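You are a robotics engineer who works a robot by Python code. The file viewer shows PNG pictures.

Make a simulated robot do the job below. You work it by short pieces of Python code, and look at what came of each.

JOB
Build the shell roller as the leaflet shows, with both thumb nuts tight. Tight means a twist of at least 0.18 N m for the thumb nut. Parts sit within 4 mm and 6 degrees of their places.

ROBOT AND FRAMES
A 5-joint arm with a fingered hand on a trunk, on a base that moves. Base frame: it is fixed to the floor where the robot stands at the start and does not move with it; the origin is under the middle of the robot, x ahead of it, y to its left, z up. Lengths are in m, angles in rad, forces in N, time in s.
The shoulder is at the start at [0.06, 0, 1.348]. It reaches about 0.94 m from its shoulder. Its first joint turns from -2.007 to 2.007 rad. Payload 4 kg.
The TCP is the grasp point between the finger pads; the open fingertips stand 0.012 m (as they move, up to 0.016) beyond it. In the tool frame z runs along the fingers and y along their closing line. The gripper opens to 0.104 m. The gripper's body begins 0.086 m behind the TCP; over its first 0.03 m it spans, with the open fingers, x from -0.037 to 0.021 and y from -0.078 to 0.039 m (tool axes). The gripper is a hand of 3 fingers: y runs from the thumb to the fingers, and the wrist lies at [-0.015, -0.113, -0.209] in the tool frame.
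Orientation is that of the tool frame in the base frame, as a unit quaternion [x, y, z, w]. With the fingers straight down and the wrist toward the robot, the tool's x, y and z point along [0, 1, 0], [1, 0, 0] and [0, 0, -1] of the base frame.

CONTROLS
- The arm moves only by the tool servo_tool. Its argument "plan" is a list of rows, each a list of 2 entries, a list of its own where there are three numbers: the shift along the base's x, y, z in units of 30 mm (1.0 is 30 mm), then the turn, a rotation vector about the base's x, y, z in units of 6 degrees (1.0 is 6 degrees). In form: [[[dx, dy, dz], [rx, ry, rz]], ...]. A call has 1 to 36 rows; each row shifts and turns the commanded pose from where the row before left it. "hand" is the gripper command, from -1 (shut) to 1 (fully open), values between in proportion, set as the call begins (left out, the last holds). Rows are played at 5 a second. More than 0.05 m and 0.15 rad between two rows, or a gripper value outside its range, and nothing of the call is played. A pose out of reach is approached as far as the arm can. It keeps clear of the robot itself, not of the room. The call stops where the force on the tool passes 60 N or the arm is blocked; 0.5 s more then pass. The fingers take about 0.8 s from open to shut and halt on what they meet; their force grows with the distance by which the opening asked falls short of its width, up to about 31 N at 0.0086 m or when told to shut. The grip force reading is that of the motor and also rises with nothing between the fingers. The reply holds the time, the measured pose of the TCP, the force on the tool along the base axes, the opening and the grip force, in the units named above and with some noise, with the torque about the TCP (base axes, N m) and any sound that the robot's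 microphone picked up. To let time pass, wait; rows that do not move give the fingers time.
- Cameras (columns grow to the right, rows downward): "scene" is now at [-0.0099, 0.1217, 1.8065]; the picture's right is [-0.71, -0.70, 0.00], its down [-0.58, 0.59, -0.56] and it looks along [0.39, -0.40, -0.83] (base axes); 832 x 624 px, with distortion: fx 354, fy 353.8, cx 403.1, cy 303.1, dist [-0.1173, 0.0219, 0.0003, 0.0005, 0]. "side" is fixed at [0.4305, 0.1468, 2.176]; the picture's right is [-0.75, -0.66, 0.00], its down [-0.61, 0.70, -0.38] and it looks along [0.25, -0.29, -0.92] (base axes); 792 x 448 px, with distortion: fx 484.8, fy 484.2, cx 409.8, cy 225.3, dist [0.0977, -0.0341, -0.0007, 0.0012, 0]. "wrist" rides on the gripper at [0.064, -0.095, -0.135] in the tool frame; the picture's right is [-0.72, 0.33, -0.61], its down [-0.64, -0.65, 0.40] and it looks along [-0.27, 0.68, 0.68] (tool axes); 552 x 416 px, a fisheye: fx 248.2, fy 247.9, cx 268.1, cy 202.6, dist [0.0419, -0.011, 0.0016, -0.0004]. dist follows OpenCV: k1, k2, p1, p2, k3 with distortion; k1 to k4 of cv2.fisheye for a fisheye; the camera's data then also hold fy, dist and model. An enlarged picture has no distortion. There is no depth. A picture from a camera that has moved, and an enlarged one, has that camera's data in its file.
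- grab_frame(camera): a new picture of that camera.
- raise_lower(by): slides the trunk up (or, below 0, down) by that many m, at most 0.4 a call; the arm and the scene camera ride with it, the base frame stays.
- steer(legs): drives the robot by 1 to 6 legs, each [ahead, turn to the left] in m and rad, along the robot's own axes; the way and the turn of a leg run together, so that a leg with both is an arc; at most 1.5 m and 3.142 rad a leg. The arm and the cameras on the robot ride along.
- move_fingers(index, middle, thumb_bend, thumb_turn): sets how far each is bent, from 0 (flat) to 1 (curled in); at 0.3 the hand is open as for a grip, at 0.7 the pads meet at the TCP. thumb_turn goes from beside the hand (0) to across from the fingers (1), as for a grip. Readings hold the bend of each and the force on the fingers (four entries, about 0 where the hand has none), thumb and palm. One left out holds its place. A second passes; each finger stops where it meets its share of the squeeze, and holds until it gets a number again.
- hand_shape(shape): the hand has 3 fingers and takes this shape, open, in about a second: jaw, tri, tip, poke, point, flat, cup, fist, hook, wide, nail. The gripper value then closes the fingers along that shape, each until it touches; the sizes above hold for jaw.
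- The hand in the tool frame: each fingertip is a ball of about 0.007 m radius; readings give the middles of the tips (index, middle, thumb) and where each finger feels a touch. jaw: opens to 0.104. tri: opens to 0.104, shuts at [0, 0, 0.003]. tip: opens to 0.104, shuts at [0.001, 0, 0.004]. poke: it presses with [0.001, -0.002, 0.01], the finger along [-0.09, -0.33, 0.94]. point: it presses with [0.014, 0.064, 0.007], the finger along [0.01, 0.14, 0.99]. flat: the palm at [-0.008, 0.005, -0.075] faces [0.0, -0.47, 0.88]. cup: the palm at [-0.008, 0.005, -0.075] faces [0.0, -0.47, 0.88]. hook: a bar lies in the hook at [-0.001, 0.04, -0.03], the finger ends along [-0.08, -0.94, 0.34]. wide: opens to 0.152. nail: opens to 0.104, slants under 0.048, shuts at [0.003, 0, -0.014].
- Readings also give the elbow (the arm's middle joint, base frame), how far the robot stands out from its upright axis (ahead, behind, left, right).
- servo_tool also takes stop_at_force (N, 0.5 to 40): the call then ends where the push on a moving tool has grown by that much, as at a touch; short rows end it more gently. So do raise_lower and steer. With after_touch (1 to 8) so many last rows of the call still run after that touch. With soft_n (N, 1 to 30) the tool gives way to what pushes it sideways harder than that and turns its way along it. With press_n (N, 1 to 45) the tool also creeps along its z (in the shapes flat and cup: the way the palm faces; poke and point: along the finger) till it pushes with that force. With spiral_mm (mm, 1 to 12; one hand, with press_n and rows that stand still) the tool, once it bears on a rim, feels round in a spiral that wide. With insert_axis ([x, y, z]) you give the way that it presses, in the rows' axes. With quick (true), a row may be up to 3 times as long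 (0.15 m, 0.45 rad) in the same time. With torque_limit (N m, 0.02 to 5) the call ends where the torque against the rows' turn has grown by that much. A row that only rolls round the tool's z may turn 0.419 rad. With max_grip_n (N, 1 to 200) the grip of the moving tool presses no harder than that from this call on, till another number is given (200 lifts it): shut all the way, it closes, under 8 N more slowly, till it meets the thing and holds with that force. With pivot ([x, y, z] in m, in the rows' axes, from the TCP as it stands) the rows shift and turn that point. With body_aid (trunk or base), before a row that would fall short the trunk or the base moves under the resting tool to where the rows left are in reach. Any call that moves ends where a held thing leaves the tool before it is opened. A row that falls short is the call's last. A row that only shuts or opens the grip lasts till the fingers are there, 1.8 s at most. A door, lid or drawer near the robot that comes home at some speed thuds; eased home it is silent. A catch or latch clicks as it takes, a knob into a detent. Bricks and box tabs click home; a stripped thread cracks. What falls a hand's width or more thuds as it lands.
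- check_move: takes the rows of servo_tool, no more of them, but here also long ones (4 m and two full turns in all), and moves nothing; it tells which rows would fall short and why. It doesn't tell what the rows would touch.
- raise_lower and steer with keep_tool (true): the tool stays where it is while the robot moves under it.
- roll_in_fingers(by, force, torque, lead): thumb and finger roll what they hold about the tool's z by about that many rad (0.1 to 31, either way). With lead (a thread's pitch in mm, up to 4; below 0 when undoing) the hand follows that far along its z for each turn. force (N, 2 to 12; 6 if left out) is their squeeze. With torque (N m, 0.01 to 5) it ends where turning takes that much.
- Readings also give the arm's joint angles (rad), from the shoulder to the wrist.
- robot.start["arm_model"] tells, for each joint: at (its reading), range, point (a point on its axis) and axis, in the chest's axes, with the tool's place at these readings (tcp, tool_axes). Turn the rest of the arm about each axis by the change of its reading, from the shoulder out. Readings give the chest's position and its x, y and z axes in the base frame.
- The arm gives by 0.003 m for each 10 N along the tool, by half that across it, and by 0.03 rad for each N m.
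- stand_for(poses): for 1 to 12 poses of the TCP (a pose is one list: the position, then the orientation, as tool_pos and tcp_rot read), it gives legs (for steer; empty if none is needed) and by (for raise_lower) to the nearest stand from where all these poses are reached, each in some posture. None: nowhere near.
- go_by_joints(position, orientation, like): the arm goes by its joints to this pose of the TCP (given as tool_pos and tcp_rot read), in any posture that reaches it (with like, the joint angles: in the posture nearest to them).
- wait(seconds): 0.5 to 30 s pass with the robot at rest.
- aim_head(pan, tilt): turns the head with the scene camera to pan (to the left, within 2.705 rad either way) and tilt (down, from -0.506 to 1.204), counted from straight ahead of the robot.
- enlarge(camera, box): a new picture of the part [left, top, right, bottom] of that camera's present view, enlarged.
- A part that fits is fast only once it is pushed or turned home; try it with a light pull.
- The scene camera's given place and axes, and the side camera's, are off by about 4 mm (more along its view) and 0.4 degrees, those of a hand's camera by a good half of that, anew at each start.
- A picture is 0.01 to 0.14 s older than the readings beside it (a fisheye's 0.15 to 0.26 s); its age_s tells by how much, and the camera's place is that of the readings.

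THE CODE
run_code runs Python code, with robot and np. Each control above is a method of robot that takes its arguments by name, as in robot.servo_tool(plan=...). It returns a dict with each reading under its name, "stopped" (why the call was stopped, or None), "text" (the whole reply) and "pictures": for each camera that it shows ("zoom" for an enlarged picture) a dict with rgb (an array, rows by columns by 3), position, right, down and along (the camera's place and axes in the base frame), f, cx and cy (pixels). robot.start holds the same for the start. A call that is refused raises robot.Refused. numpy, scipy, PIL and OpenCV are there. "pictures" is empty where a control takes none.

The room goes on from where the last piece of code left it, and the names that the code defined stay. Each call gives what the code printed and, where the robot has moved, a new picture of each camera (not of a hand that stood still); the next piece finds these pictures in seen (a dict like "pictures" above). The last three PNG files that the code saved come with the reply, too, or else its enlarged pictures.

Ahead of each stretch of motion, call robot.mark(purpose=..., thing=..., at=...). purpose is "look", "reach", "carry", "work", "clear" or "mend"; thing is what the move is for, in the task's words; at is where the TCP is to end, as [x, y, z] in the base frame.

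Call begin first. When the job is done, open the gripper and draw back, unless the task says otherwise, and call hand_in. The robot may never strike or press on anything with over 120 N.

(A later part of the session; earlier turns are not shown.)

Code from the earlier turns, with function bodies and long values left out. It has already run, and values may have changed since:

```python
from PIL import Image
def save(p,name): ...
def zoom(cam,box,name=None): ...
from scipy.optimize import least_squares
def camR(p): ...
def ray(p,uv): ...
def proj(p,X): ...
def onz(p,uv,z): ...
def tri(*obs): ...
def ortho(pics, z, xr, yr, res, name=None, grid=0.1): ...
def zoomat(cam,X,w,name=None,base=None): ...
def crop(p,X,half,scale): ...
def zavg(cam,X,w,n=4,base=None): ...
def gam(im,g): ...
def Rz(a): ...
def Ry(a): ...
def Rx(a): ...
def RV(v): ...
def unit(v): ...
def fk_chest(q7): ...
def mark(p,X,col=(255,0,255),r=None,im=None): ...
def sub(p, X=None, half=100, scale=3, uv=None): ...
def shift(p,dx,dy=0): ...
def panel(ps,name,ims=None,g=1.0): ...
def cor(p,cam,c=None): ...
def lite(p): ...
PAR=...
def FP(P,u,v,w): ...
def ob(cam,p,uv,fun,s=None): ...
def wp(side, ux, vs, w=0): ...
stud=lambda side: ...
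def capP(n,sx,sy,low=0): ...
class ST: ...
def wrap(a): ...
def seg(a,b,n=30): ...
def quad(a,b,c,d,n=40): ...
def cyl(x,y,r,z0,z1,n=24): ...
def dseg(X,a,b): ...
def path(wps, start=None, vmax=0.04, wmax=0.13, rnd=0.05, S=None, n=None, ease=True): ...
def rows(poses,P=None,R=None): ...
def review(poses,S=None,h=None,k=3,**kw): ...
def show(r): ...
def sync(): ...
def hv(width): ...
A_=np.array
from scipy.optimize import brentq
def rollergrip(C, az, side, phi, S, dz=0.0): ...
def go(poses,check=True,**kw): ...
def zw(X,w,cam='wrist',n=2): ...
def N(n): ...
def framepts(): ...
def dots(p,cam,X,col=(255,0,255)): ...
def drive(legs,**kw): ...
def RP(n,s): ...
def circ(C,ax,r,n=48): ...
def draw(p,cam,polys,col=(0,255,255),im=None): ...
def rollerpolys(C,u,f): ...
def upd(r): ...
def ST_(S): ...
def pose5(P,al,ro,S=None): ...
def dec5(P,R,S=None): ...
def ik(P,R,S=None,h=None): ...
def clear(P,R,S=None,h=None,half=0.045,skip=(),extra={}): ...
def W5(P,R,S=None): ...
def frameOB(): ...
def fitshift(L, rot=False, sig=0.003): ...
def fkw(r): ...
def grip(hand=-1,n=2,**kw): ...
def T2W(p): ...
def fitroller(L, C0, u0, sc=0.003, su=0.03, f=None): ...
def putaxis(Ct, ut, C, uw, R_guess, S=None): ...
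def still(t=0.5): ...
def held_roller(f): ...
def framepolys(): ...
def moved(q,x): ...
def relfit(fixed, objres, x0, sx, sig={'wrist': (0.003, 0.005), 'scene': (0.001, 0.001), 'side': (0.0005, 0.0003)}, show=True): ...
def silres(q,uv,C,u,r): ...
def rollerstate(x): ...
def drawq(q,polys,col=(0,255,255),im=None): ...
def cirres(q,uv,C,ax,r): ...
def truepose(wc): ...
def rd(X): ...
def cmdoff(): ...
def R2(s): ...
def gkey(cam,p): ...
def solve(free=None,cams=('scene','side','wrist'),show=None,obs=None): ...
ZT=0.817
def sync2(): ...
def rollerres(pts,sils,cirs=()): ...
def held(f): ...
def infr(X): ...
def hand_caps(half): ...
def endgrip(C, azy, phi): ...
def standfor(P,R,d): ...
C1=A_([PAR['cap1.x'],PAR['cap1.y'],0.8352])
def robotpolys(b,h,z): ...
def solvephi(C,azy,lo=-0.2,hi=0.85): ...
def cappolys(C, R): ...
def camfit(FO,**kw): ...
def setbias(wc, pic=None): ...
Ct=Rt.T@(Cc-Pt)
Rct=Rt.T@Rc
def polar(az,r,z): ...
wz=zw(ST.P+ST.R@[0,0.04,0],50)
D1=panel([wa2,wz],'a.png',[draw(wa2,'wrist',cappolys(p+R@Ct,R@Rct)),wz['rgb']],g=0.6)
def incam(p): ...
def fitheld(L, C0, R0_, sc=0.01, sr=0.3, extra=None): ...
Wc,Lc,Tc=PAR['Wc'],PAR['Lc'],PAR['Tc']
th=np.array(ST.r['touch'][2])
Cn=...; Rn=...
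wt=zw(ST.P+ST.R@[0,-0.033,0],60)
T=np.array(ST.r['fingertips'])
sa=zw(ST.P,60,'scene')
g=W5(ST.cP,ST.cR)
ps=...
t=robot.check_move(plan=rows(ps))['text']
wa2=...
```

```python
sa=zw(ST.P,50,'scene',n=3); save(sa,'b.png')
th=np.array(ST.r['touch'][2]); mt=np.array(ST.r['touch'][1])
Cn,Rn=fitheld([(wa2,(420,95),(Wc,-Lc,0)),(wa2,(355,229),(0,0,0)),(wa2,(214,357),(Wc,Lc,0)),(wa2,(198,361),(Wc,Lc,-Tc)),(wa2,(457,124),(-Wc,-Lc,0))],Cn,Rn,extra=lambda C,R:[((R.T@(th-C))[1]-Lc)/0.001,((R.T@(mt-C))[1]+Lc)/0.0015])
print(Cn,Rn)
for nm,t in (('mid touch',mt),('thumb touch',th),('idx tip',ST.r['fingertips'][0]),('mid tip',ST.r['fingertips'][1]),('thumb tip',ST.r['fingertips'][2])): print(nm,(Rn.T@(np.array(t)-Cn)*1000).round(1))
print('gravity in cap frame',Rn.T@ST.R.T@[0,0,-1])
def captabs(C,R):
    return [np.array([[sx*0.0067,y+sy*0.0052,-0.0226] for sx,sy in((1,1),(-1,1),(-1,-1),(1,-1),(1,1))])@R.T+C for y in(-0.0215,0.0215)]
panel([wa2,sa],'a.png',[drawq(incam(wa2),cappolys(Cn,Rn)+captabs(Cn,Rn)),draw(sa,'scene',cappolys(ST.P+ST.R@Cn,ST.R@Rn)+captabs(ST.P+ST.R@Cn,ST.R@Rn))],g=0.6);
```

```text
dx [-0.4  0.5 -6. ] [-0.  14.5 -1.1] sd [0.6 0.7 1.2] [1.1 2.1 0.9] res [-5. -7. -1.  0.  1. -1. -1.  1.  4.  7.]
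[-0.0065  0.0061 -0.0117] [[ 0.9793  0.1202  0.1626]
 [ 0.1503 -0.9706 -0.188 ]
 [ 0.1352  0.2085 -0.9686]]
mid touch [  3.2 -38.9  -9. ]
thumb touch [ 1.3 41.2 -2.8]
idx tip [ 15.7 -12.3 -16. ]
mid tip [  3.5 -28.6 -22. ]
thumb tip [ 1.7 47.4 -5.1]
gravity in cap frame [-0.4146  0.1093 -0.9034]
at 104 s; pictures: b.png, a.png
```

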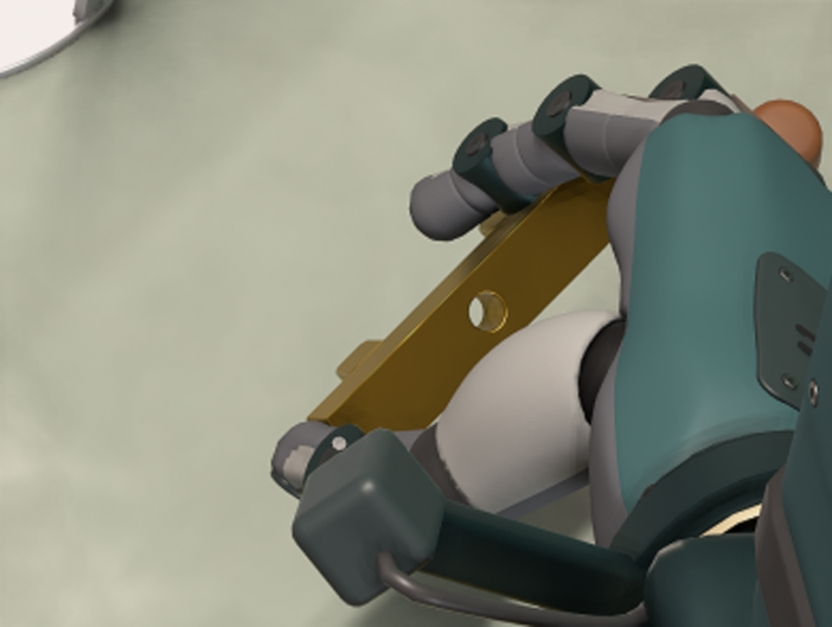

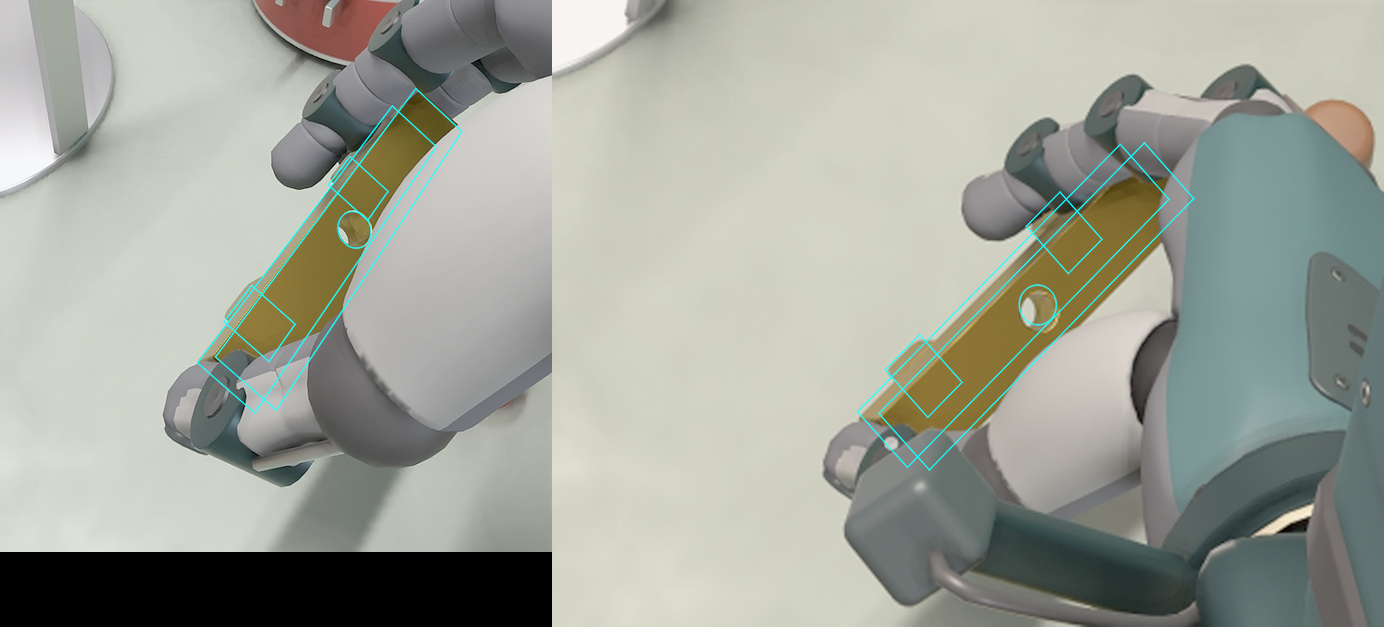

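```python
def yawsolve(Cw,Ct_,Rt_,Mw,S=None,y0=0.0):
    # object frame (Ct_,Rt_ in the tool) goes to Cw with attitude Rz(yaw)@Mw; returns the pose and yaw that 5 joints allow
    def mk(a): R=Rz(a)@Mw@Rt_.T; return Cw-R@Ct_,R
    ts=y0+np.linspace(-1.2,1.2,121); e=[dec5(*mk(t),S)[3] for t in ts]
    i=min((abs(ts[i]-y0),i) for i in range(120) if e[i]*e[i+1]<=0)[1]
    a=brentq(lambda t:dec5(*mk(t),S)[3],ts[i],ts[i+1]); return mk(a)+(a,)
for roll in (0,-3,3):
    Mw=Rx(np.radians(-8))@Ry(np.radians(roll))
    Pd,Rd,a=yawsolve(A_([0.50,-0.425,ZT+0.0226+0.004]),Cn,Rn,Mw,y0=0.4)
    tp=np.array(ST.r['fingertips'])@Rd.T+Pd
    ph=solvephi(A_([0.50,-0.425,0.835]),a-np.pi/2,-0.6); P,R=endgrip(A_([0.50,-0.425,0.835]),a-np.pi/2,ph); az=np.degrees(dec5(P,R)[0])
    print(roll,'cap axis %.1f'%(np.degrees(a)-90),'repick az %.1f delta %.1f phi %.1f'%(az,az-np.degrees(a)+90,np.degrees(ph)),'tips z',(tp[:,2]-ZT).round(4),'tabs z',[round(float((Pd+Rd@(Cn+Rn@[0,y,-0.0226]))[2]-ZT),4) for y in(0.0215,-0.0215)],clear(Pd,Rd,half=0.04,skip=['table'])[:3],clear(P,R,half=0.055,skip=['table'])[:2])
# single stand for cap1 pick and left-wall put
for phi in (15,19,22,26):
    P,R=endgrip(C1,PAR['cap1.a']-np.pi/2,np.radians(phi)); s1,a1=standfor(P,R,0)
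    P,R=endgrip(FP(PAR,0,0.061,0.007),PAR['fa'],np.radians(phi)); s2,a2=standfor(P,R,0)
    d=np.linalg.solve(np.c_[[np.cos(a1),np.sin(a1)],[-np.cos(a2),-np.sin(a2)]],s1-s2); S=s1-d[0]*A_([np.cos(a1),np.sin(a1)])
    v=FP(PAR,0,-0.061,0)[:2]-S
    print(phi,'S',S.round(3),'d',d.round(3),'right wall az %.1f'%np.degrees(np.arctan2(v[1],v[0])))
```

```text
0 cap axis -68.4 repick az -49.7 delta 18.7 phi 14.7 tips z [0.0124 0.0088 0.0149] tabs z [0.0012, 0.0072] [(0.049, 'crankh', 'f2'), (0.051, 'frame', 'cam'), (0.056, 'rods', 'f1')] [(0.03, 'crankh', 'f2'), (0.058, 'frame', 'cam')]
-3 cap axis -72.9 repick az -50.1 delta 22.8 phi 18.5 tips z [0.0133 0.009  0.015 ] tabs z [0.0013, 0.0072] [(0.044, 'crankh', 'f2'), (0.054, 'frame', 'cam'), (0.06, 'rods', 'f1')] [(0.023, 'crankh', 'f2'), (0.061, 'frame', 'cam')]
3 cap axis -63.6 repick az -49.3 delta 14.3 phi 11.0 tips z [0.0117 0.0087 0.0148] tabs z [0.0013, 0.0072] [(0.047, 'frame', 'cam'), (0.052, 'rods', 'f1'), (0.054, 'crankh', 'f2')] [(0.037, 'crankh', 'f2'), (0.055, 'frame', 'cam')]
15 S [ 0.129 -0.251] d [0.332 0.232] right wall az 1.4
19 S [ 0.112 -0.291] d [0.307 0.255] right wall az 7.8
22 S [ 0.104 -0.319] d [0.287 0.269] right wall az 12.0
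26 S [ 0.099 -0.355] d [0.26  0.284] right wall az 17.2
at 104 s; pictures: none, as the robot has not moved
```

```python
Mw=Rx(np.radians(-8))@Ry(np.radians(2.5))
Pd,Rd,a=yawsolve(A_([0.50,-0.425,ZT+0.0226+0.004]),Cn,Rn,Mw,y0=0.4); gd=W5(Pd,Rd)
robot.mark(purpose='mend',thing='first bearing cap',at=Pd.tolist())
ps=path([(Pd+[0,0,0.045],gd[1],gd[2]),(Pd+[0,0,0.012],gd[1],gd[2])],vmax=0.015,wmax=0.08,rnd=0.02)
r=go(ps)
ps=path([(Pd+[0,0,-0.004],gd[1],gd[2])],vmax=0.003,ease=False); ps+=[ps[-1]]
r=go(ps,stop_at_force=2.5); r=still(); show(r); print(r['fingertips'])
wa2=zw(ST.P,150); sa=zw(ST.P,50,'scene',n=3)
panel([wa2,sa],'a.png',[drawq(incam(wa2),cappolys(Cn,Rn)+captabs(Cn,Rn)),sa['rgb']],g=0.7);
```

```text
t 107.4 stop None P [ 0.5027 -0.4173  0.844 ] dP mm [ 0.1 -2.2 -1. ] dR deg [ 0.11 -0.02 -0.27] F [0.0, 0.6, -1.8] T [0.04, -0.01, 0.01] w 0.0526 gf 11.9 ff [0.1, 10.1, 0.0, 0.1, 10.6, 0.0]
{'touch': [None, [-0.0099, 0.0452, -0.0107], [0.0, -0.033, -0.0005]], "joints allow a turn about the tool's z of": [0.0, 0.0]}
t 108.9 stop stopped in row 5: the force on the tool changed by as much as was asked; the commanded pose now lies on the row's line, as far along as the tool got P [ 0.5041 -0.415   0.8372] dP mm [1.5 0.1 8.2] dR deg [ 0.25 -0.09 -0.26] F [0.1, -0.4, -1.7] T [0.0, -0.02, -0.04] w 0.0528 gf 11.9 ff [0.1, 10.2, 0.0, 0.1, 10.7, 0.1]
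{'touch': [None, [-0.0102, 0.0463, -0.0115], [-0.0009, -0.0331, -0.0012]], "joints allow a turn about the tool's z of": [0.0, 0.0], 'stopped in row 5': "the force on the tool changed by as much as was asked; the commanded pose now lies on the row's line, as far along as the tool got"}
t 109.4 stop None P [ 0.505  -0.4169  0.8373] dP mm [ 0.9 -1.9  0.1] dR deg [0. 0. 0.] F [-0.3, -0.3, -1.7] T [0.01, 0.02, 0.0] w 0.0528 gf 12.5 ff [0.0, 10.8, 0.0, 0.0, 11.2, 0.0]
{'mean force': [0.11, -0.33, -1.03], 'touch': [None, [-0.0091, 0.046, -0.011], [-0.0009, -0.0335, -0.0013]]}
[[0.0048, 0.0235, 0.0034], [-0.01, 0.0394, 0.0038], [-0.0006, -0.0375, 0.0028]]
at 109 s; pictures: scene, wrist, side, a.png
```

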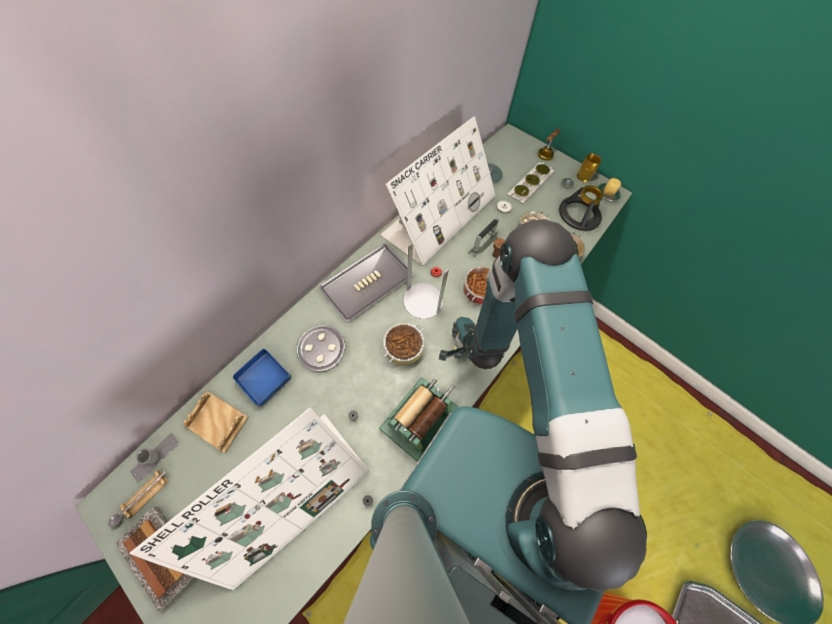

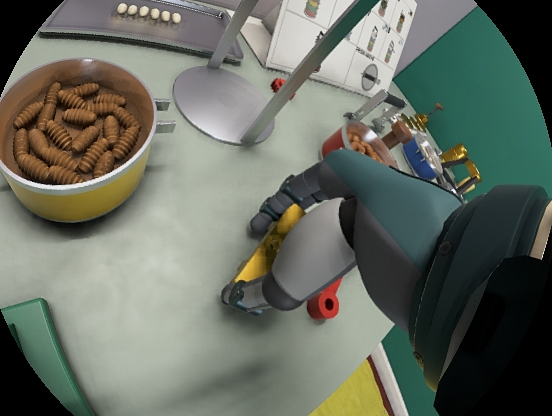

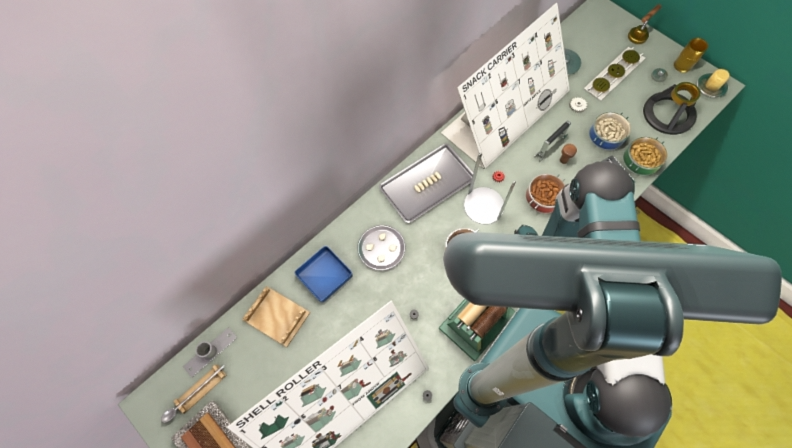

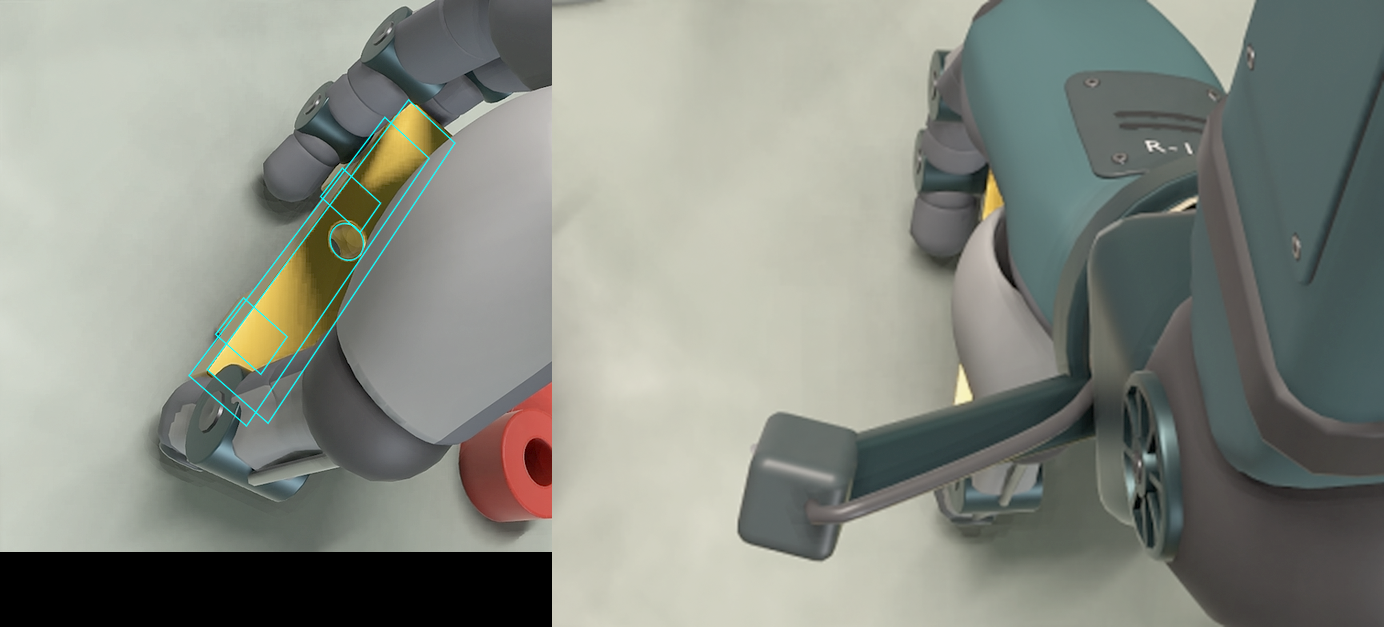

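```python
sync2(); g=W5(ST.cP,ST.cR); P1=ST.cP+[0,0,-0.001]
r=go([(P1,pose5(P1,g[1],g[2]))]*2)
r=grip(hand=1.0,n=2); r=still()
wa2=zw(ST.P,170); sa=zw(ST.P,50,'scene',n=3)
D1=panel([wa2,sa],'a.png',g=0.7);
```

```text
t 110.0 stop None P [ 0.5043 -0.4154  0.8371] dP mm [ 0.9 -1.1  1.7] dR deg [-0.02  0.02 -0.  ] F [-0.5, 0.4, -1.2] T [0.01, 0.01, -0.03] w 0.0518 gf 11.5 ff [0.0, 11.3, 0.1, 0.0, 11.8, 0.1]
{'touch': [None, [-0.0085, 0.0456, -0.0119], [-0.0009, -0.0333, 0.0005]], "joints allow a turn about the tool's z of": [0.0, 0.0]}
t 111.4 stop None P [ 0.5034 -0.4157  0.836 ] dP mm [-0.  -1.4  0.6] dR deg [-0.02  0.02 -0.  ] F [0.0, -0.2, 0.2] T [0.0, 0.04, 0.0] w 0.0957 gf 0.1 ff [0.0, 0.0, 0.1, 0.0, 0.0, 0.1]
{'mean force': [-0.22, 0.1, -0.56], "joints allow a turn about the tool's z of": [0.0, 0.0]}
tips [[0.0056, 0.0584, 0.0036], [-0.0117, 0.0599, 0.0041], [0.0005, -0.059, 0.0006]] bend [0.3, 0.3, 0.35, 0.97]
at 113 s; pictures: scene, wrist, side, a.png
```

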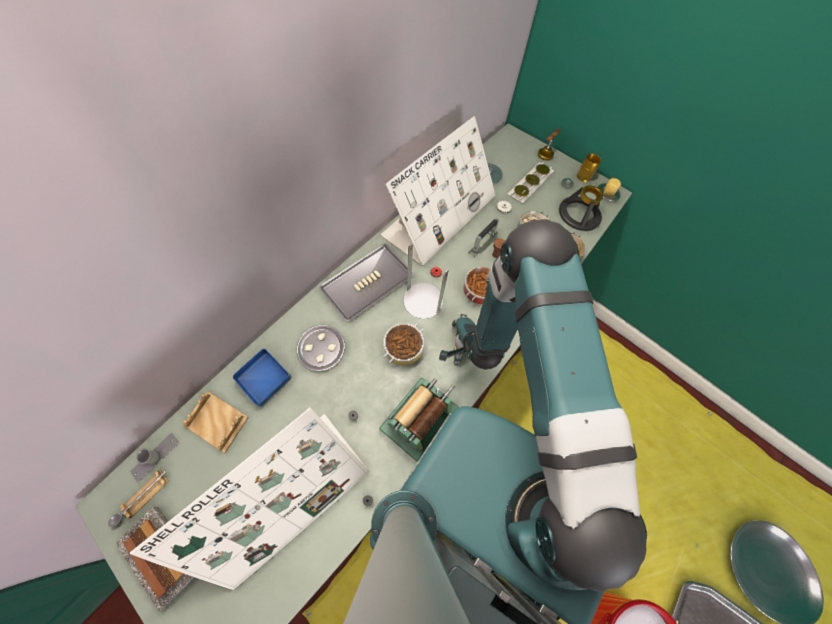

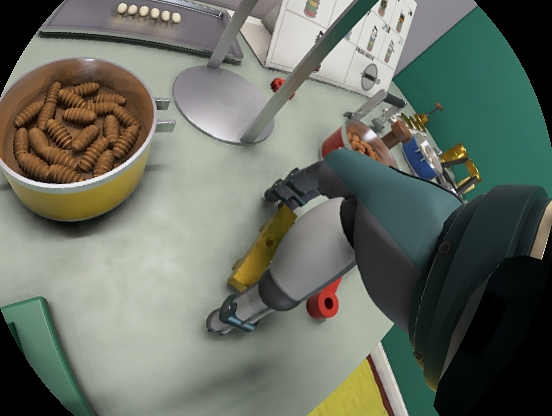

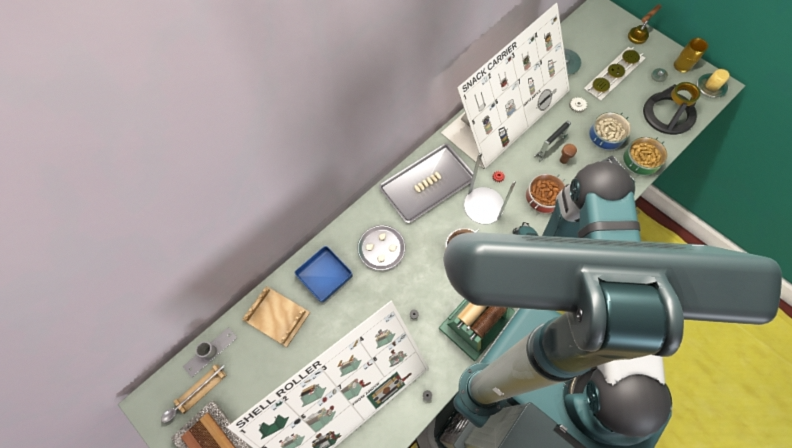

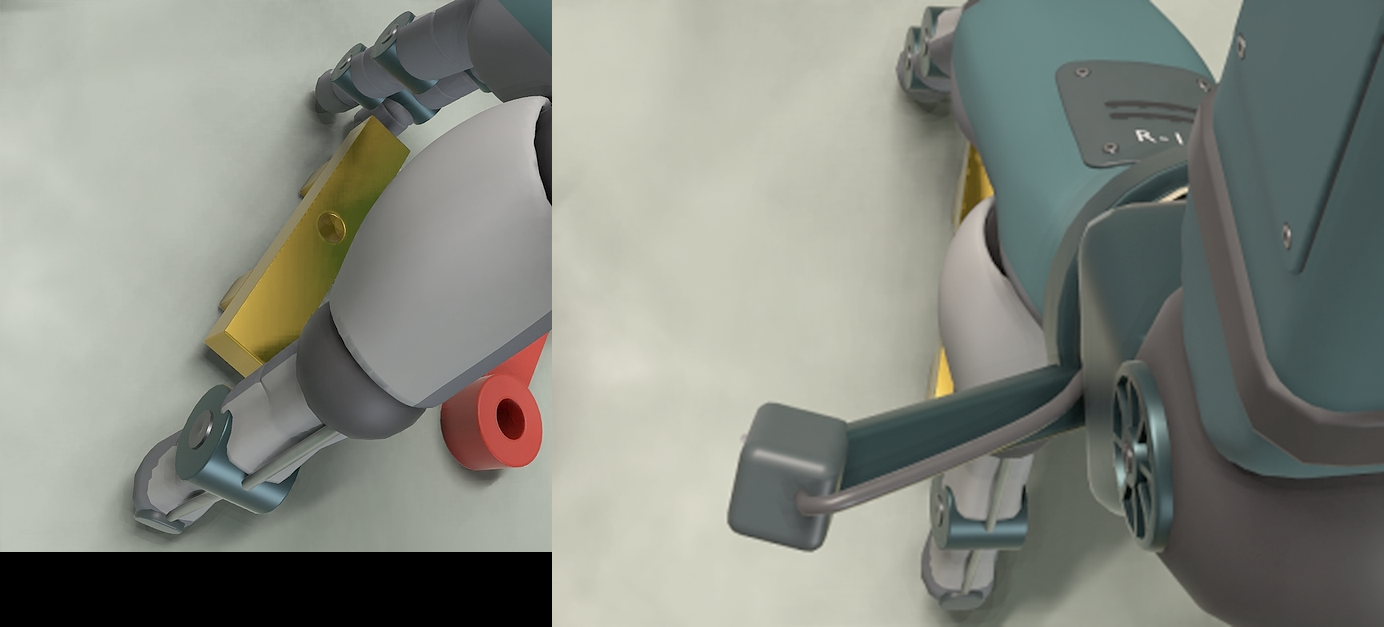

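```python
def fitflat(L,x0,fixed=(),zs=0.0015):
    # upright object with pose (x,y,z,yaw); L: (cam,pic,uv,point in object frame)
    def f(x,Q): return np.concatenate([proj(Q(c,p),x[:3]+Rz(x[3])@np.array(X))-uv for c,p,uv,X in L])
    return relfit([(c,p,uv,X(PAR) if callable(X) else X) for c,p,uv,X in fixed],f,np.array(x0),A_([.02,.02,zs,.3]),sig={'wrist':(0.001,0.0015),'scene':(0.0007,0.0007),'side':(0.0005,0.0003)})
x,wc,Q=fitflat([('wrist',D1[0],(372,117),(Wc,-Lc,0)),('wrist',D1[0],(410,151),(-Wc,-Lc,0)),('wrist',D1[0],(331,228),(0,0,0)),('wrist',D1[0],(225,329),(Wc,Lc,0)),('wrist',D1[0],(206,342),(Wc,Lc,-Tc))],[0.5,-0.425,0.8402,a],fixed=[('wrist',D1[0],(510,419),N('ck'))])
setbias(wc,wa2); Cc=x[:3]; ya=x[3]; print(np.degrees(ya)-90)
def tipgrip(C,azy,phi,off=(0.001,0,0.004)):
    y=A_([np.cos(azy),np.sin(azy),0]); z0=A_([0,0,-1.]); x0=np.cross(y,z0)
    z=np.cos(phi)*z0+np.sin(phi)*x0; R=np.c_[np.cross(y,z),y,z]
    return C-R@np.array(off),R
def tipsolve(C,azy,off=(0.001,0,0.004)):
    f=brentq(lambda f:dec5(*tipgrip(C,azy,f,off))[3],-0.6,0.85); return tipgrip(C,azy,f,off)+(f,)
Pg,Rg,phi=tipsolve(rd(Cc-[0,0,0.0055]),ya-np.pi/2); g=W5(Pg,Rg); print(Pg,np.degrees(phi),np.degrees(dec5(Pg,Rg)[0]-ya)+90)
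g0=W5(ST.cP,ST.cR)
ps=path([(ST.cP+[0,0,0.02],g0[1],g0[2]),(Pg+[0,0,0.03],g[1],g[2])],vmax=0.012,wmax=0.05,rnd=0.01)
r=go(ps)
r=upd(robot.hand_shape(shape='tip')); show(r); print(r['fingertips'],r['bend'])
wa2=zw(ST.P+[0,0,-0.015],190); save(wa2,'a.png')
```

```text
fixed res [-1.  1.]
obj res [ 1. -1. -0.  0.  0. -0.  1.  2. -1. -1.]
x [ 503.2 -428.9  839.4  455.8] sd [0.6 1.  1.1 7. ]
wrist cam [-0.4  0.7 -0.1  0.3 -0.  -0.2] scene [0. 0. 0. 0. 0. 0.]
true-reading mm [-0.5 -1.   0.2]
-63.884314860687226
[ 0.5022 -0.4286  0.8375] 10.996890883445573 14.216439838741877
t 117.4 stop None P [ 0.5013 -0.4291  0.8691] dP mm [-0.9 -0.5  1.6] dR deg [-0.35  0.07  0.23] F [0.1, -0.8, -0.8] T [0.0, 0.0, 0.01] w 0.0951 gf 0.0 ff [0.1, 0.0, 0.0, 0.0, 0.0, 0.0]
{"joints allow a turn about the tool's z of": [0.0, 0.0]}
t 118.4 stop None P [ 0.5012 -0.4292  0.869 ] dP mm [-1.  -0.6  1.5] dR deg [-0.35  0.07  0.23] F [-1.2, -0.5, 0.7] T [0.04, -0.02, -0.01] w 0.0914 gf 0.2 ff [0.0, 0.1, 0.0, 0.0, 0.0, 0.0]
[[-0.0004, 0.0597, 0.0016], [-0.0084, -0.0033, -0.0445], [0.0005, -0.059, 0.0006]] [0.31, 0.92, 0.35, 0.97]
at 119 s; pictures: scene, wrist, side, a.png
```

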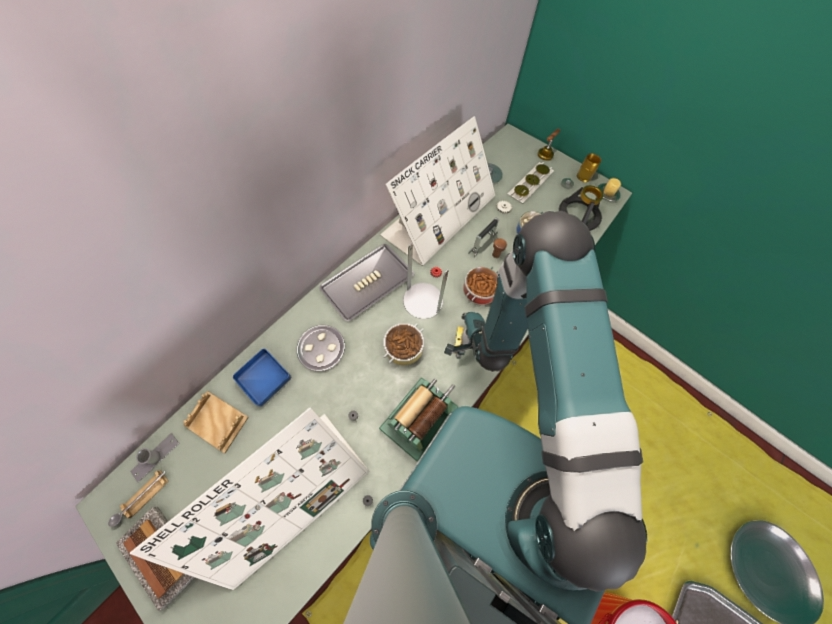

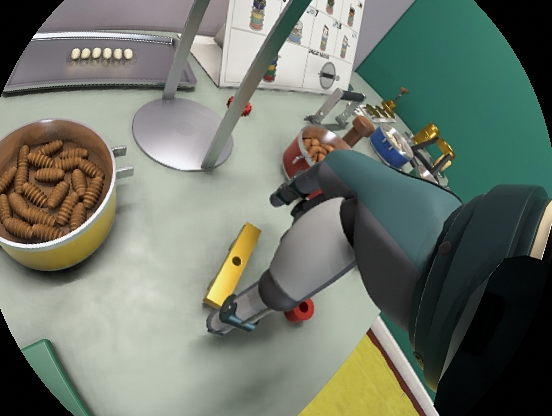

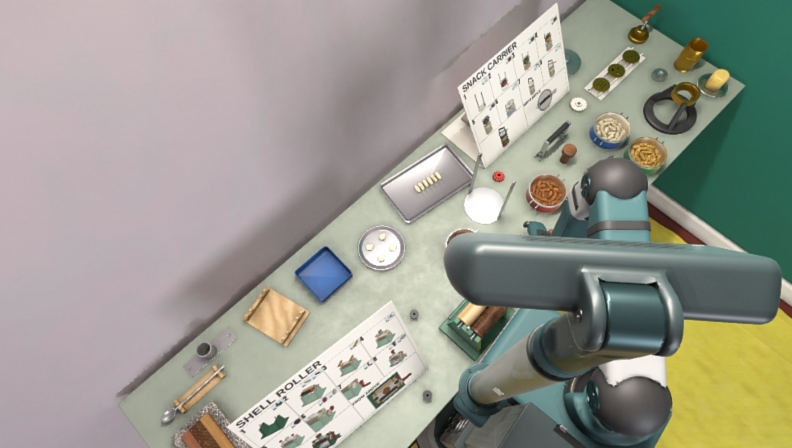

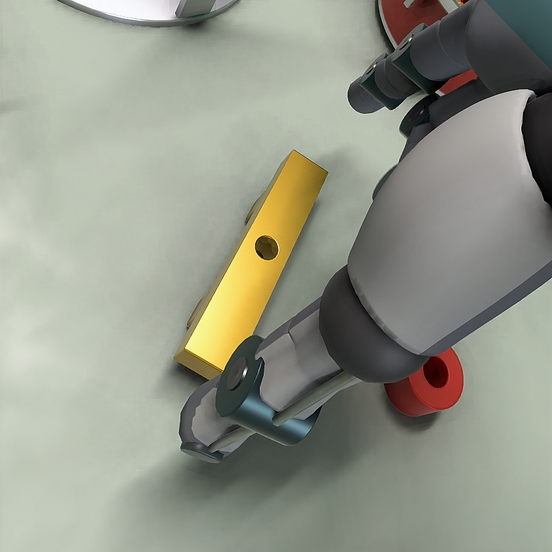

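```python
x,wc,Q=fitflat([('wrist',wa2,(293,150),(Wc,-Lc,0)),('wrist',wa2,(328,173),(-Wc,-Lc,0)),('wrist',wa2,(266,247),(0,0,0)),('wrist',wa2,(184,348),(Wc,Lc,0)),('wrist',wa2,(174,358),(Wc,Lc,-Tc))],np.r_[Cc,ya],fixed=[('wrist',wa2,(436,372),N('ck'))])
setbias(wc,wa2); Cc=x[:3]; ya=x[3]
Pg,Rg,phi=tipsolve(rd(Cc-[0,0,0.006]),ya-np.pi/2,off=(0,-0.001,0.0035)); g=W5(Pg,Rg); print(Pg-ST.cP,np.degrees(phi))
robot.mark(purpose='mend',thing='first bearing cap',at=Pg.tolist())
ps=path([g],vmax=0.01); ps+=[ps[-1]]*2
r=go(ps)
Pt=ST.bR.T@(ST.P-ST.bt); Rt=ST.bR.T@ST.R
print((Rz(ya).T@(np.array(ST.r['fingertips'])@Rt.T+Pt-Cc).T*1000).T.round(1))
```

```text
fixed res [-0.  1.]
obj res [ 0.  0. -1. -0.  0.  1.  1.  0. -1. -1.]
x [ 504.1 -427.9  839.7  455.8] sd [0.7 0.9 1.2 8.5]
wrist cam [-0.6  0.8 -0.5  0.5  0.2 -0.3] scene [0. 0. 0. 0. 0. 0.]
true-reading mm [-0.2 -0.6 -0.8]
[ 0.0019  0.     -0.0296] 11.155213659702643
t 120.9 stop None P [ 0.5062 -0.4304  0.8382] dP mm [ 2.1 -1.8  0.4] dR deg [-0.38 -0.01  0.33] F [0.3, 0.2, -0.4] T [-0.02, 0.01, -0.01] w 0.0914 gf 0.1 ff [0.0, 0.1, 0.0, 0.1, 0.1, 0.1]
{'mean force': [0.1, 0.36, -0.27], "joints allow a turn about the tool's z of": [0.0, 0.0]}
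[[  0.5 -63.3  -3.7]
 [-17.2  -0.2  41.9]
 [  0.8  55.5  -2.9]]
at 121 s; pictures: scene, wrist, side
```

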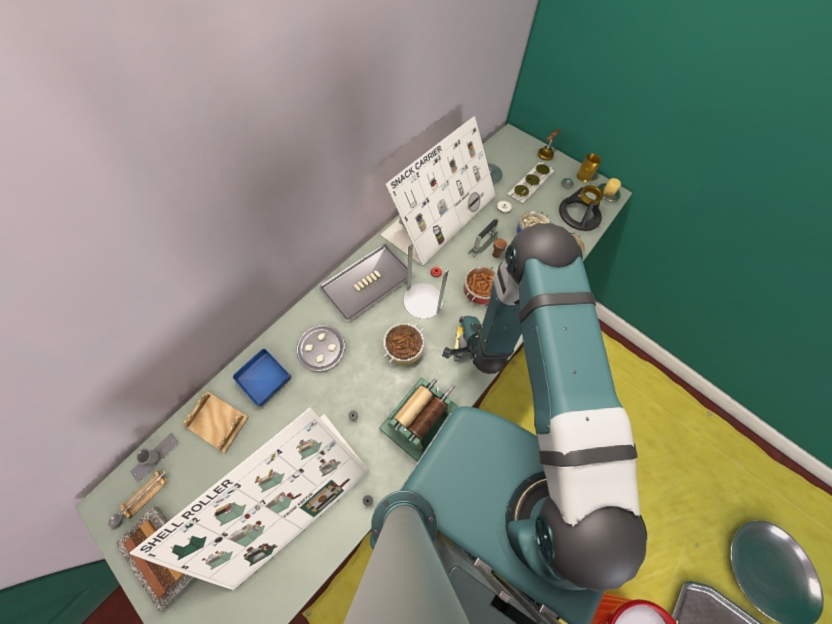

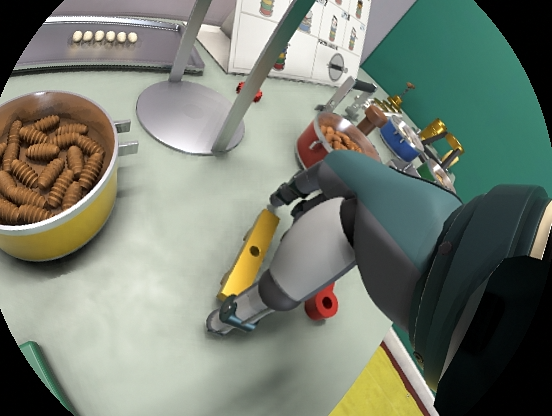

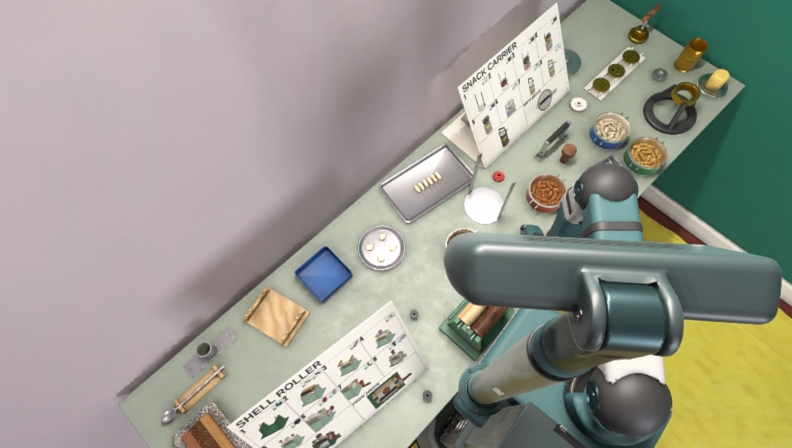

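```python
g=W5(ST.cP,ST.cR); P1=ST.cP-0.002*ST.cR[:,1]+[0,0,-0.0005]
r=go([(P1,pose5(P1,g[1],g[2]))]*5,hand=-1,max_grip_n=11); r=still(); show(r); print(r['fingertips'])
Pt=ST.bR.T@(ST.P-ST.bt); Rt=ST.bR.T@ST.R
print((Rz(ya).T@(np.array([t for t in r['touch'] if t])@Rt.T+Pt-Cc).T*1000).T.round(1))
Ct=Rt.T@(Cc-Pt); Rct=Rt.T@Rz(ya)
wa2=zw(ST.P,150); Image.fromarray(drawq(incam(wa2),cappolys(Ct,Rct)+captabs(Ct,Rct))).save('a.png')
```

```text
t 124.5 stop None P [ 0.5027 -0.428   0.8366] dP mm [-0.5 -1.2 -0.7] dR deg [-0.37 -0.02  0.27] F [-0.3, -1.9, -0.5] T [-0.01, 0.02, 0.01] w 0.0789 gf 10.9 ff [9.5, 0.0, 0.0, 0.0, 9.2, 0.1]
{'mean force': [-0.05, 0.19, -0.08], 'touch': [[0.0003, 0.039, 0.0036], None, [-0.0001, -0.04, 0.004]], "joints allow a turn about the tool's z of": [0.0, 0.0]}
t 125.0 stop None P [ 0.5027 -0.4281  0.8364] dP mm [-0.5 -1.3 -0.9] dR deg [-0.37 -0.02  0.27] F [0.7, -0.5, 0.0] T [-0.03, -0.01, -0.02] w 0.0764 gf 11.6 ff [9.3, 0.0, 0.1, 0.0, 9.5, 0.0]
{'mean force': [-0.28, 0.01, -0.09], 'touch': [[0.0005, 0.0394, 0.0038], None, [-0.0001, -0.0408, 0.0034]]}
[[0.0002, 0.043, 0.0037], [-0.009, -0.0029, -0.0565], [-0.0006, -0.0463, 0.0031]]
[[ -0.4 -39.3  -7.5]
 [ -1.3  40.9  -7.5]]
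at 125 s; pictures: scene, wrist, side, a.png
```

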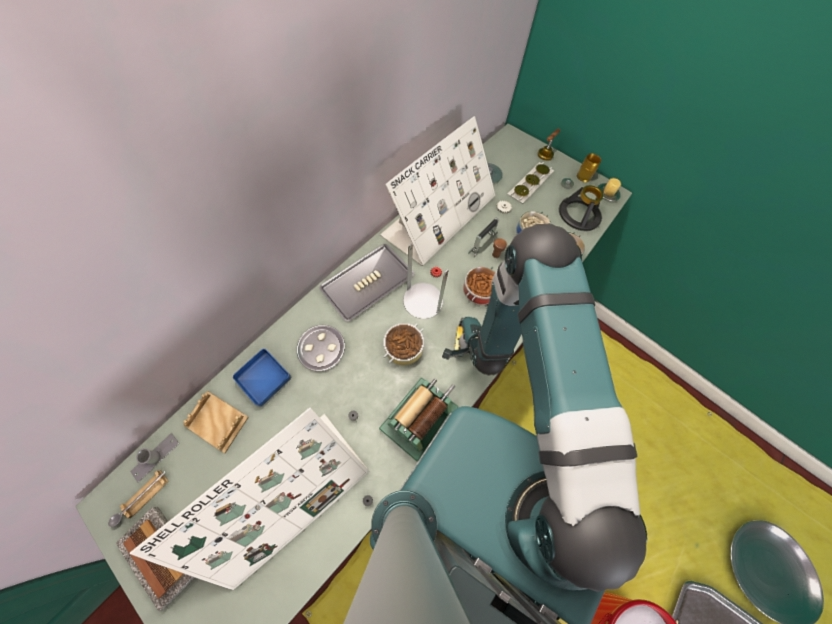

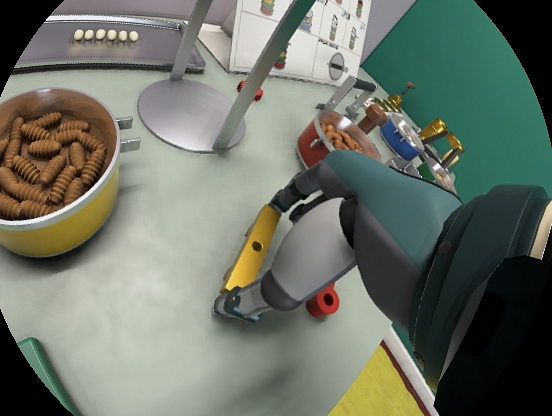

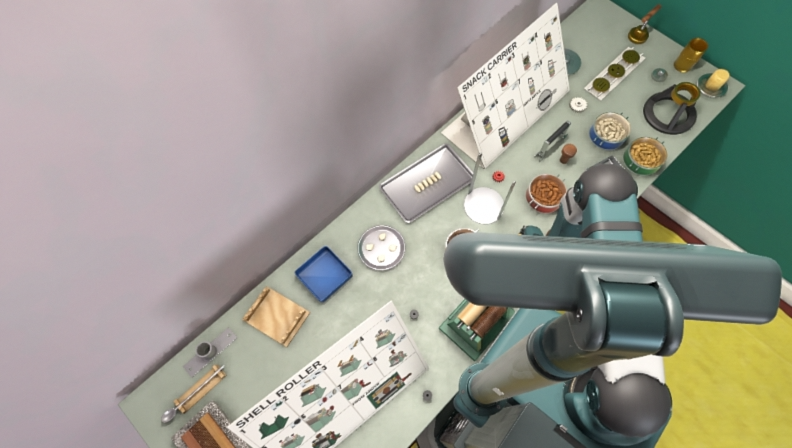

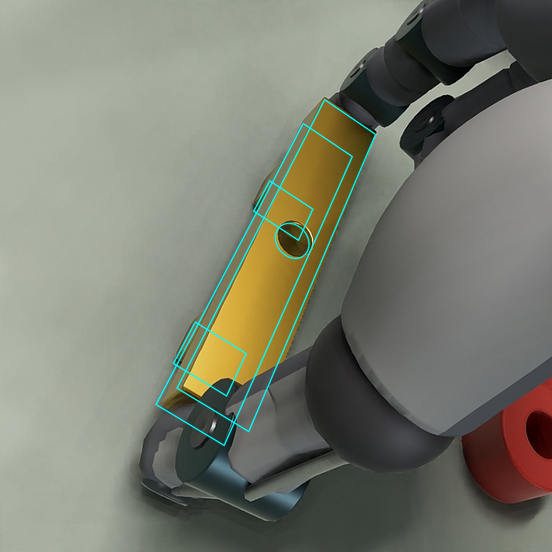

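```python
robot.mark(purpose='carry',thing='first bearing cap',at=FP(PAR,0,-0.061,0.012).tolist())
g=W5(ST.cP,ST.cR)
ps=path([(ST.cP+[0,0,0.06],g[1],g[2])],vmax=0.016); ps+=[ps[-1]]*5
r=go(ps); print(r['fingertips'])
wa2=zw(ST.P,150); Image.fromarray(drawq(incam(wa2),cappolys(Ct,Rct)+captabs(Ct,Rct))).save('a.png')
ps=path([(polar(-55,0.44,1.02),g[1],g[2]),(polar(-85,0.46,1.12),g[1],g[2]),(polar(-125,0.45,1.16),g[1],g[2])],rnd=0.1,vmax=0.04)
review(ps,half=0.047); print(robot.check_move(plan=rows(ps))['text'])
```

```text
t 127.5 stop None P [ 0.5023 -0.4265  0.8968] dP mm [-0.9  0.3 -0.5] dR deg [-0.38 -0.01  0.27] F [-0.3, 0.3, -2.4] T [0.01, 0.0, 0.03] w 0.0763 gf 10.8 ff [9.5, 0.1, 0.0, 0.1, 9.5, 0.1]
{'mean force': [0.06, -0.1, -1.4], 'touch': [[-0.0004, 0.0393, 0.0045], None, [0.0008, -0.0411, 0.0026]], "joints allow a turn about the tool's z of": [0.0, 0.0]}
[[0.0002, 0.043, 0.0037], [-0.0089, -0.0022, -0.0594], [-0.0006, -0.0463, 0.0031]]
21 rows; clear [(0.052, 'crankh', 'f2t', 0), (0.068, 'rods', 'f1', 0), (0.077, 'table', 'f2t', 0)]
 q min [-0.66  0.29  2.17 -0.8   0.32  0.3 ] max [ 0.7   1.1   2.46 -0.21  0.32  0.39]
every row is in reach
fingertips at the last pose, as now bent (base frame): [[-0.09, -0.509, 1.156], [-0.067, -0.466, 1.217], [-0.02, -0.455, 1.157]]
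at 128 s; pictures: scene, wrist, side, a.png
```

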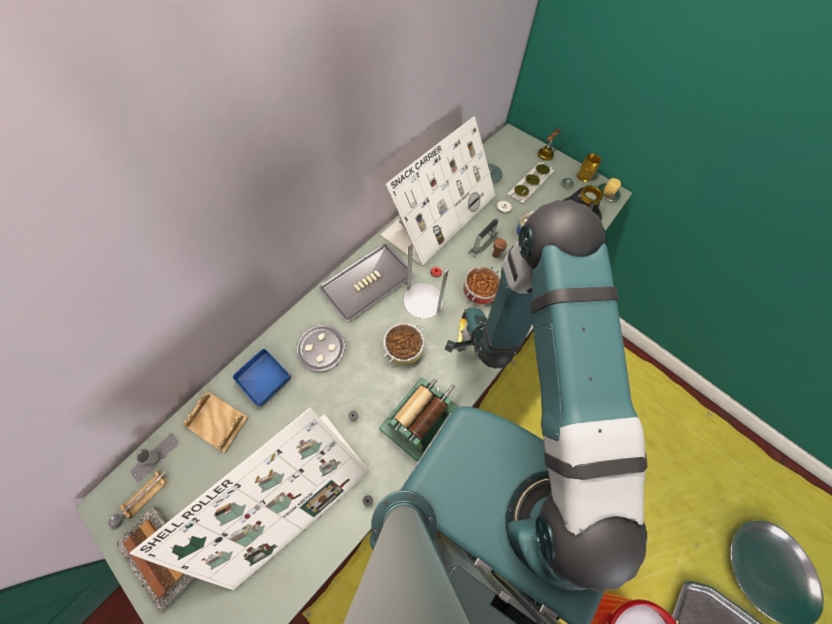

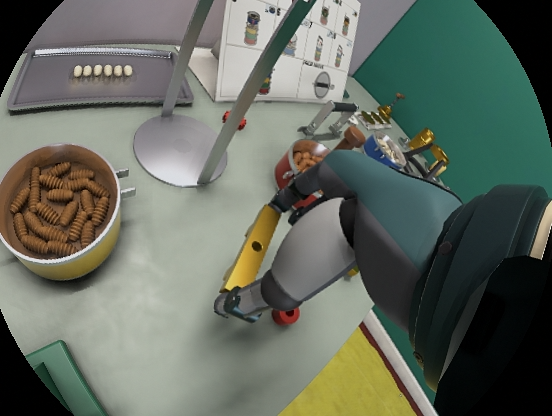

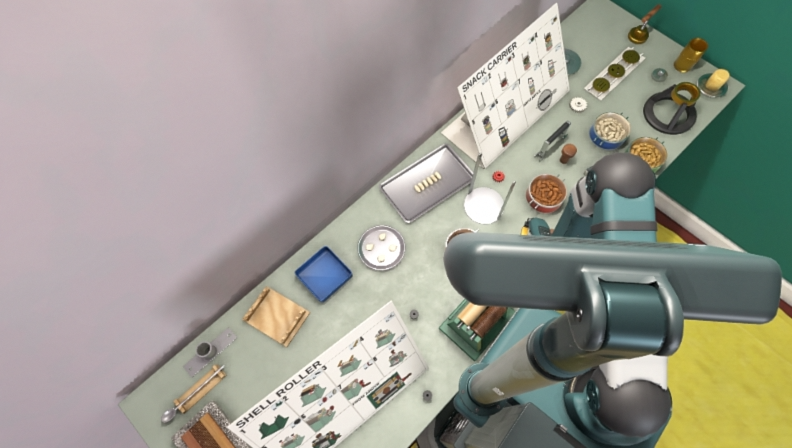

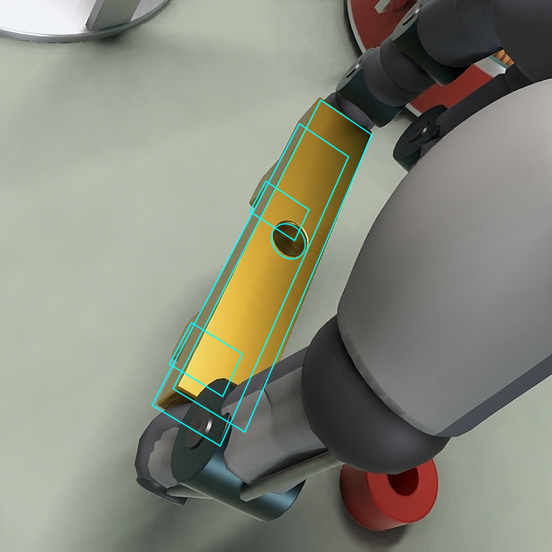

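```python
def arcleg(p0,h0,p1,rev=False):
    d=np.array(p1[:2])-p0[:2]; c=np.arctan2(d[1],d[0])+(np.pi if rev else 0); t=2*wrap(c-h0); L=np.linalg.norm(d)*(1 if abs(t)<1e-6 else (t/2)/np.sin(t/2))
    return [float(-L if rev else L),float(t)]
def trace(legs,p=None,h=None):
    p=np.array(ST.c[:2] if p is None else p,float); h=ST.h if h is None else h; out=[]
    for L,t in legs:
        for i in range(30):
            p=p+L/30*A_([np.cos(h+t/60),np.sin(h+t/60)]); h+=t/30; out.append(np.r_[p,h])
    out=np.array(out); legs_=A_([[0.395,-0.357],[0.392,-0.395],[0.455,0.575],[0.335,-1.32]])
    col=[(o[:2]+Rz(o[2])[:2,:2]@c) for o in out for c in ([-0.047,0.135],[-0.14,0.135],[-0.14,-0.135],[-0.047,-0.135])]
    print('end',out[-1,:2].round(3),np.degrees(out[-1,2]).round(1),'S',(out[-1,:2]+0.06*A_([np.cos(h),np.sin(h)])).round(3),'leg gap',round(min(np.linalg.norm(out[:,:2]-l,axis=1).min() for l in legs_)-0.29,3),'column gap',round(min(0.3936+0.057*c[1]-c[0] for c in col),3))
    return out
Rp=Rz(PAR['fa']+np.pi/2)@Rct.T; Pp=FP(PAR,0,-0.061,0.012)-Rp@Ct; s,az=standfor(Pp,Rp,0.255); print(s,np.degrees(az))
hC=np.radians(35); bC=s-0.06*A_([np.cos(hC),np.sin(hC)])
h1=np.radians(46); a1=arcleg(ST.c,h1,bC,True); legs=[[0,h1-ST.h],a1,[0,hC-h1-a1[1]]]; print(legs); trace(legs)
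r=go(ps); print(r['fingertips'])
r=drive(legs[:1]); print(r['fingertips'])
```

```text
[ 0.0966 -0.3501] 12.317459040126609
[[0, np.float64(2.3397404318507524)], [-0.37131088431626813, 0.6745432035470351], [0, np.float64(-0.8665294212664114)]]
end [ 0.047 -0.385] 35.0 S [ 0.097 -0.35 ] leg gap 0.045 column gap 0.066
t 132.2 stop None P [-0.0573 -0.4852  1.1593] dP mm [-0.7 -3.1 -0.7] dR deg [ 0.11 -0.04  0.27] F [0.0, -0.1, -2.5] T [-0.03, 0.0, 0.01] w 0.0757 gf 11.5 ff [9.3, 0.1, 0.0, 0.0, 9.3, 0.0]
{'touch': [[0.0004, 0.0394, 0.0037], None, [-0.0003, -0.0403, 0.0036]], "joints allow a turn about the tool's z of": [0.0, 0.0]}
[[0.0002, 0.043, 0.0037], [-0.0089, -0.0022, -0.0594], [-0.0006, -0.0463, 0.0031]]
t 138.8 stop None P [0.6871 0.0646 1.157 ] dP mm [0. 0. 0.] dR deg [0. 0. 0.] F [-0.3, -0.1, -1.0] T [0.04, -0.01, -0.01] w 0.0754 gf 11.0 ff [9.0, 0.0, 0.0, 0.1, 8.9, 0.0]
{'touch': [[0.0007, 0.0388, 0.0043], None, [-0.0002, -0.0406, 0.0022]]}
base [ 0.1977 -0.0543  0.817 ] chest [ 0.2128 -0.0556  1.3505] head 47.01 deg S [ 0.2537 -0.0117  1.3483] q [ 0.7    0.278  0.     2.412  0.    -0.227  0.307]
[[0.0002, 0.043, 0.0037], [-0.0089, -0.0022, -0.0594], [-0.0006, -0.0463, 0.0031]]
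at 139 s; pictures: scene, wrist, side
```

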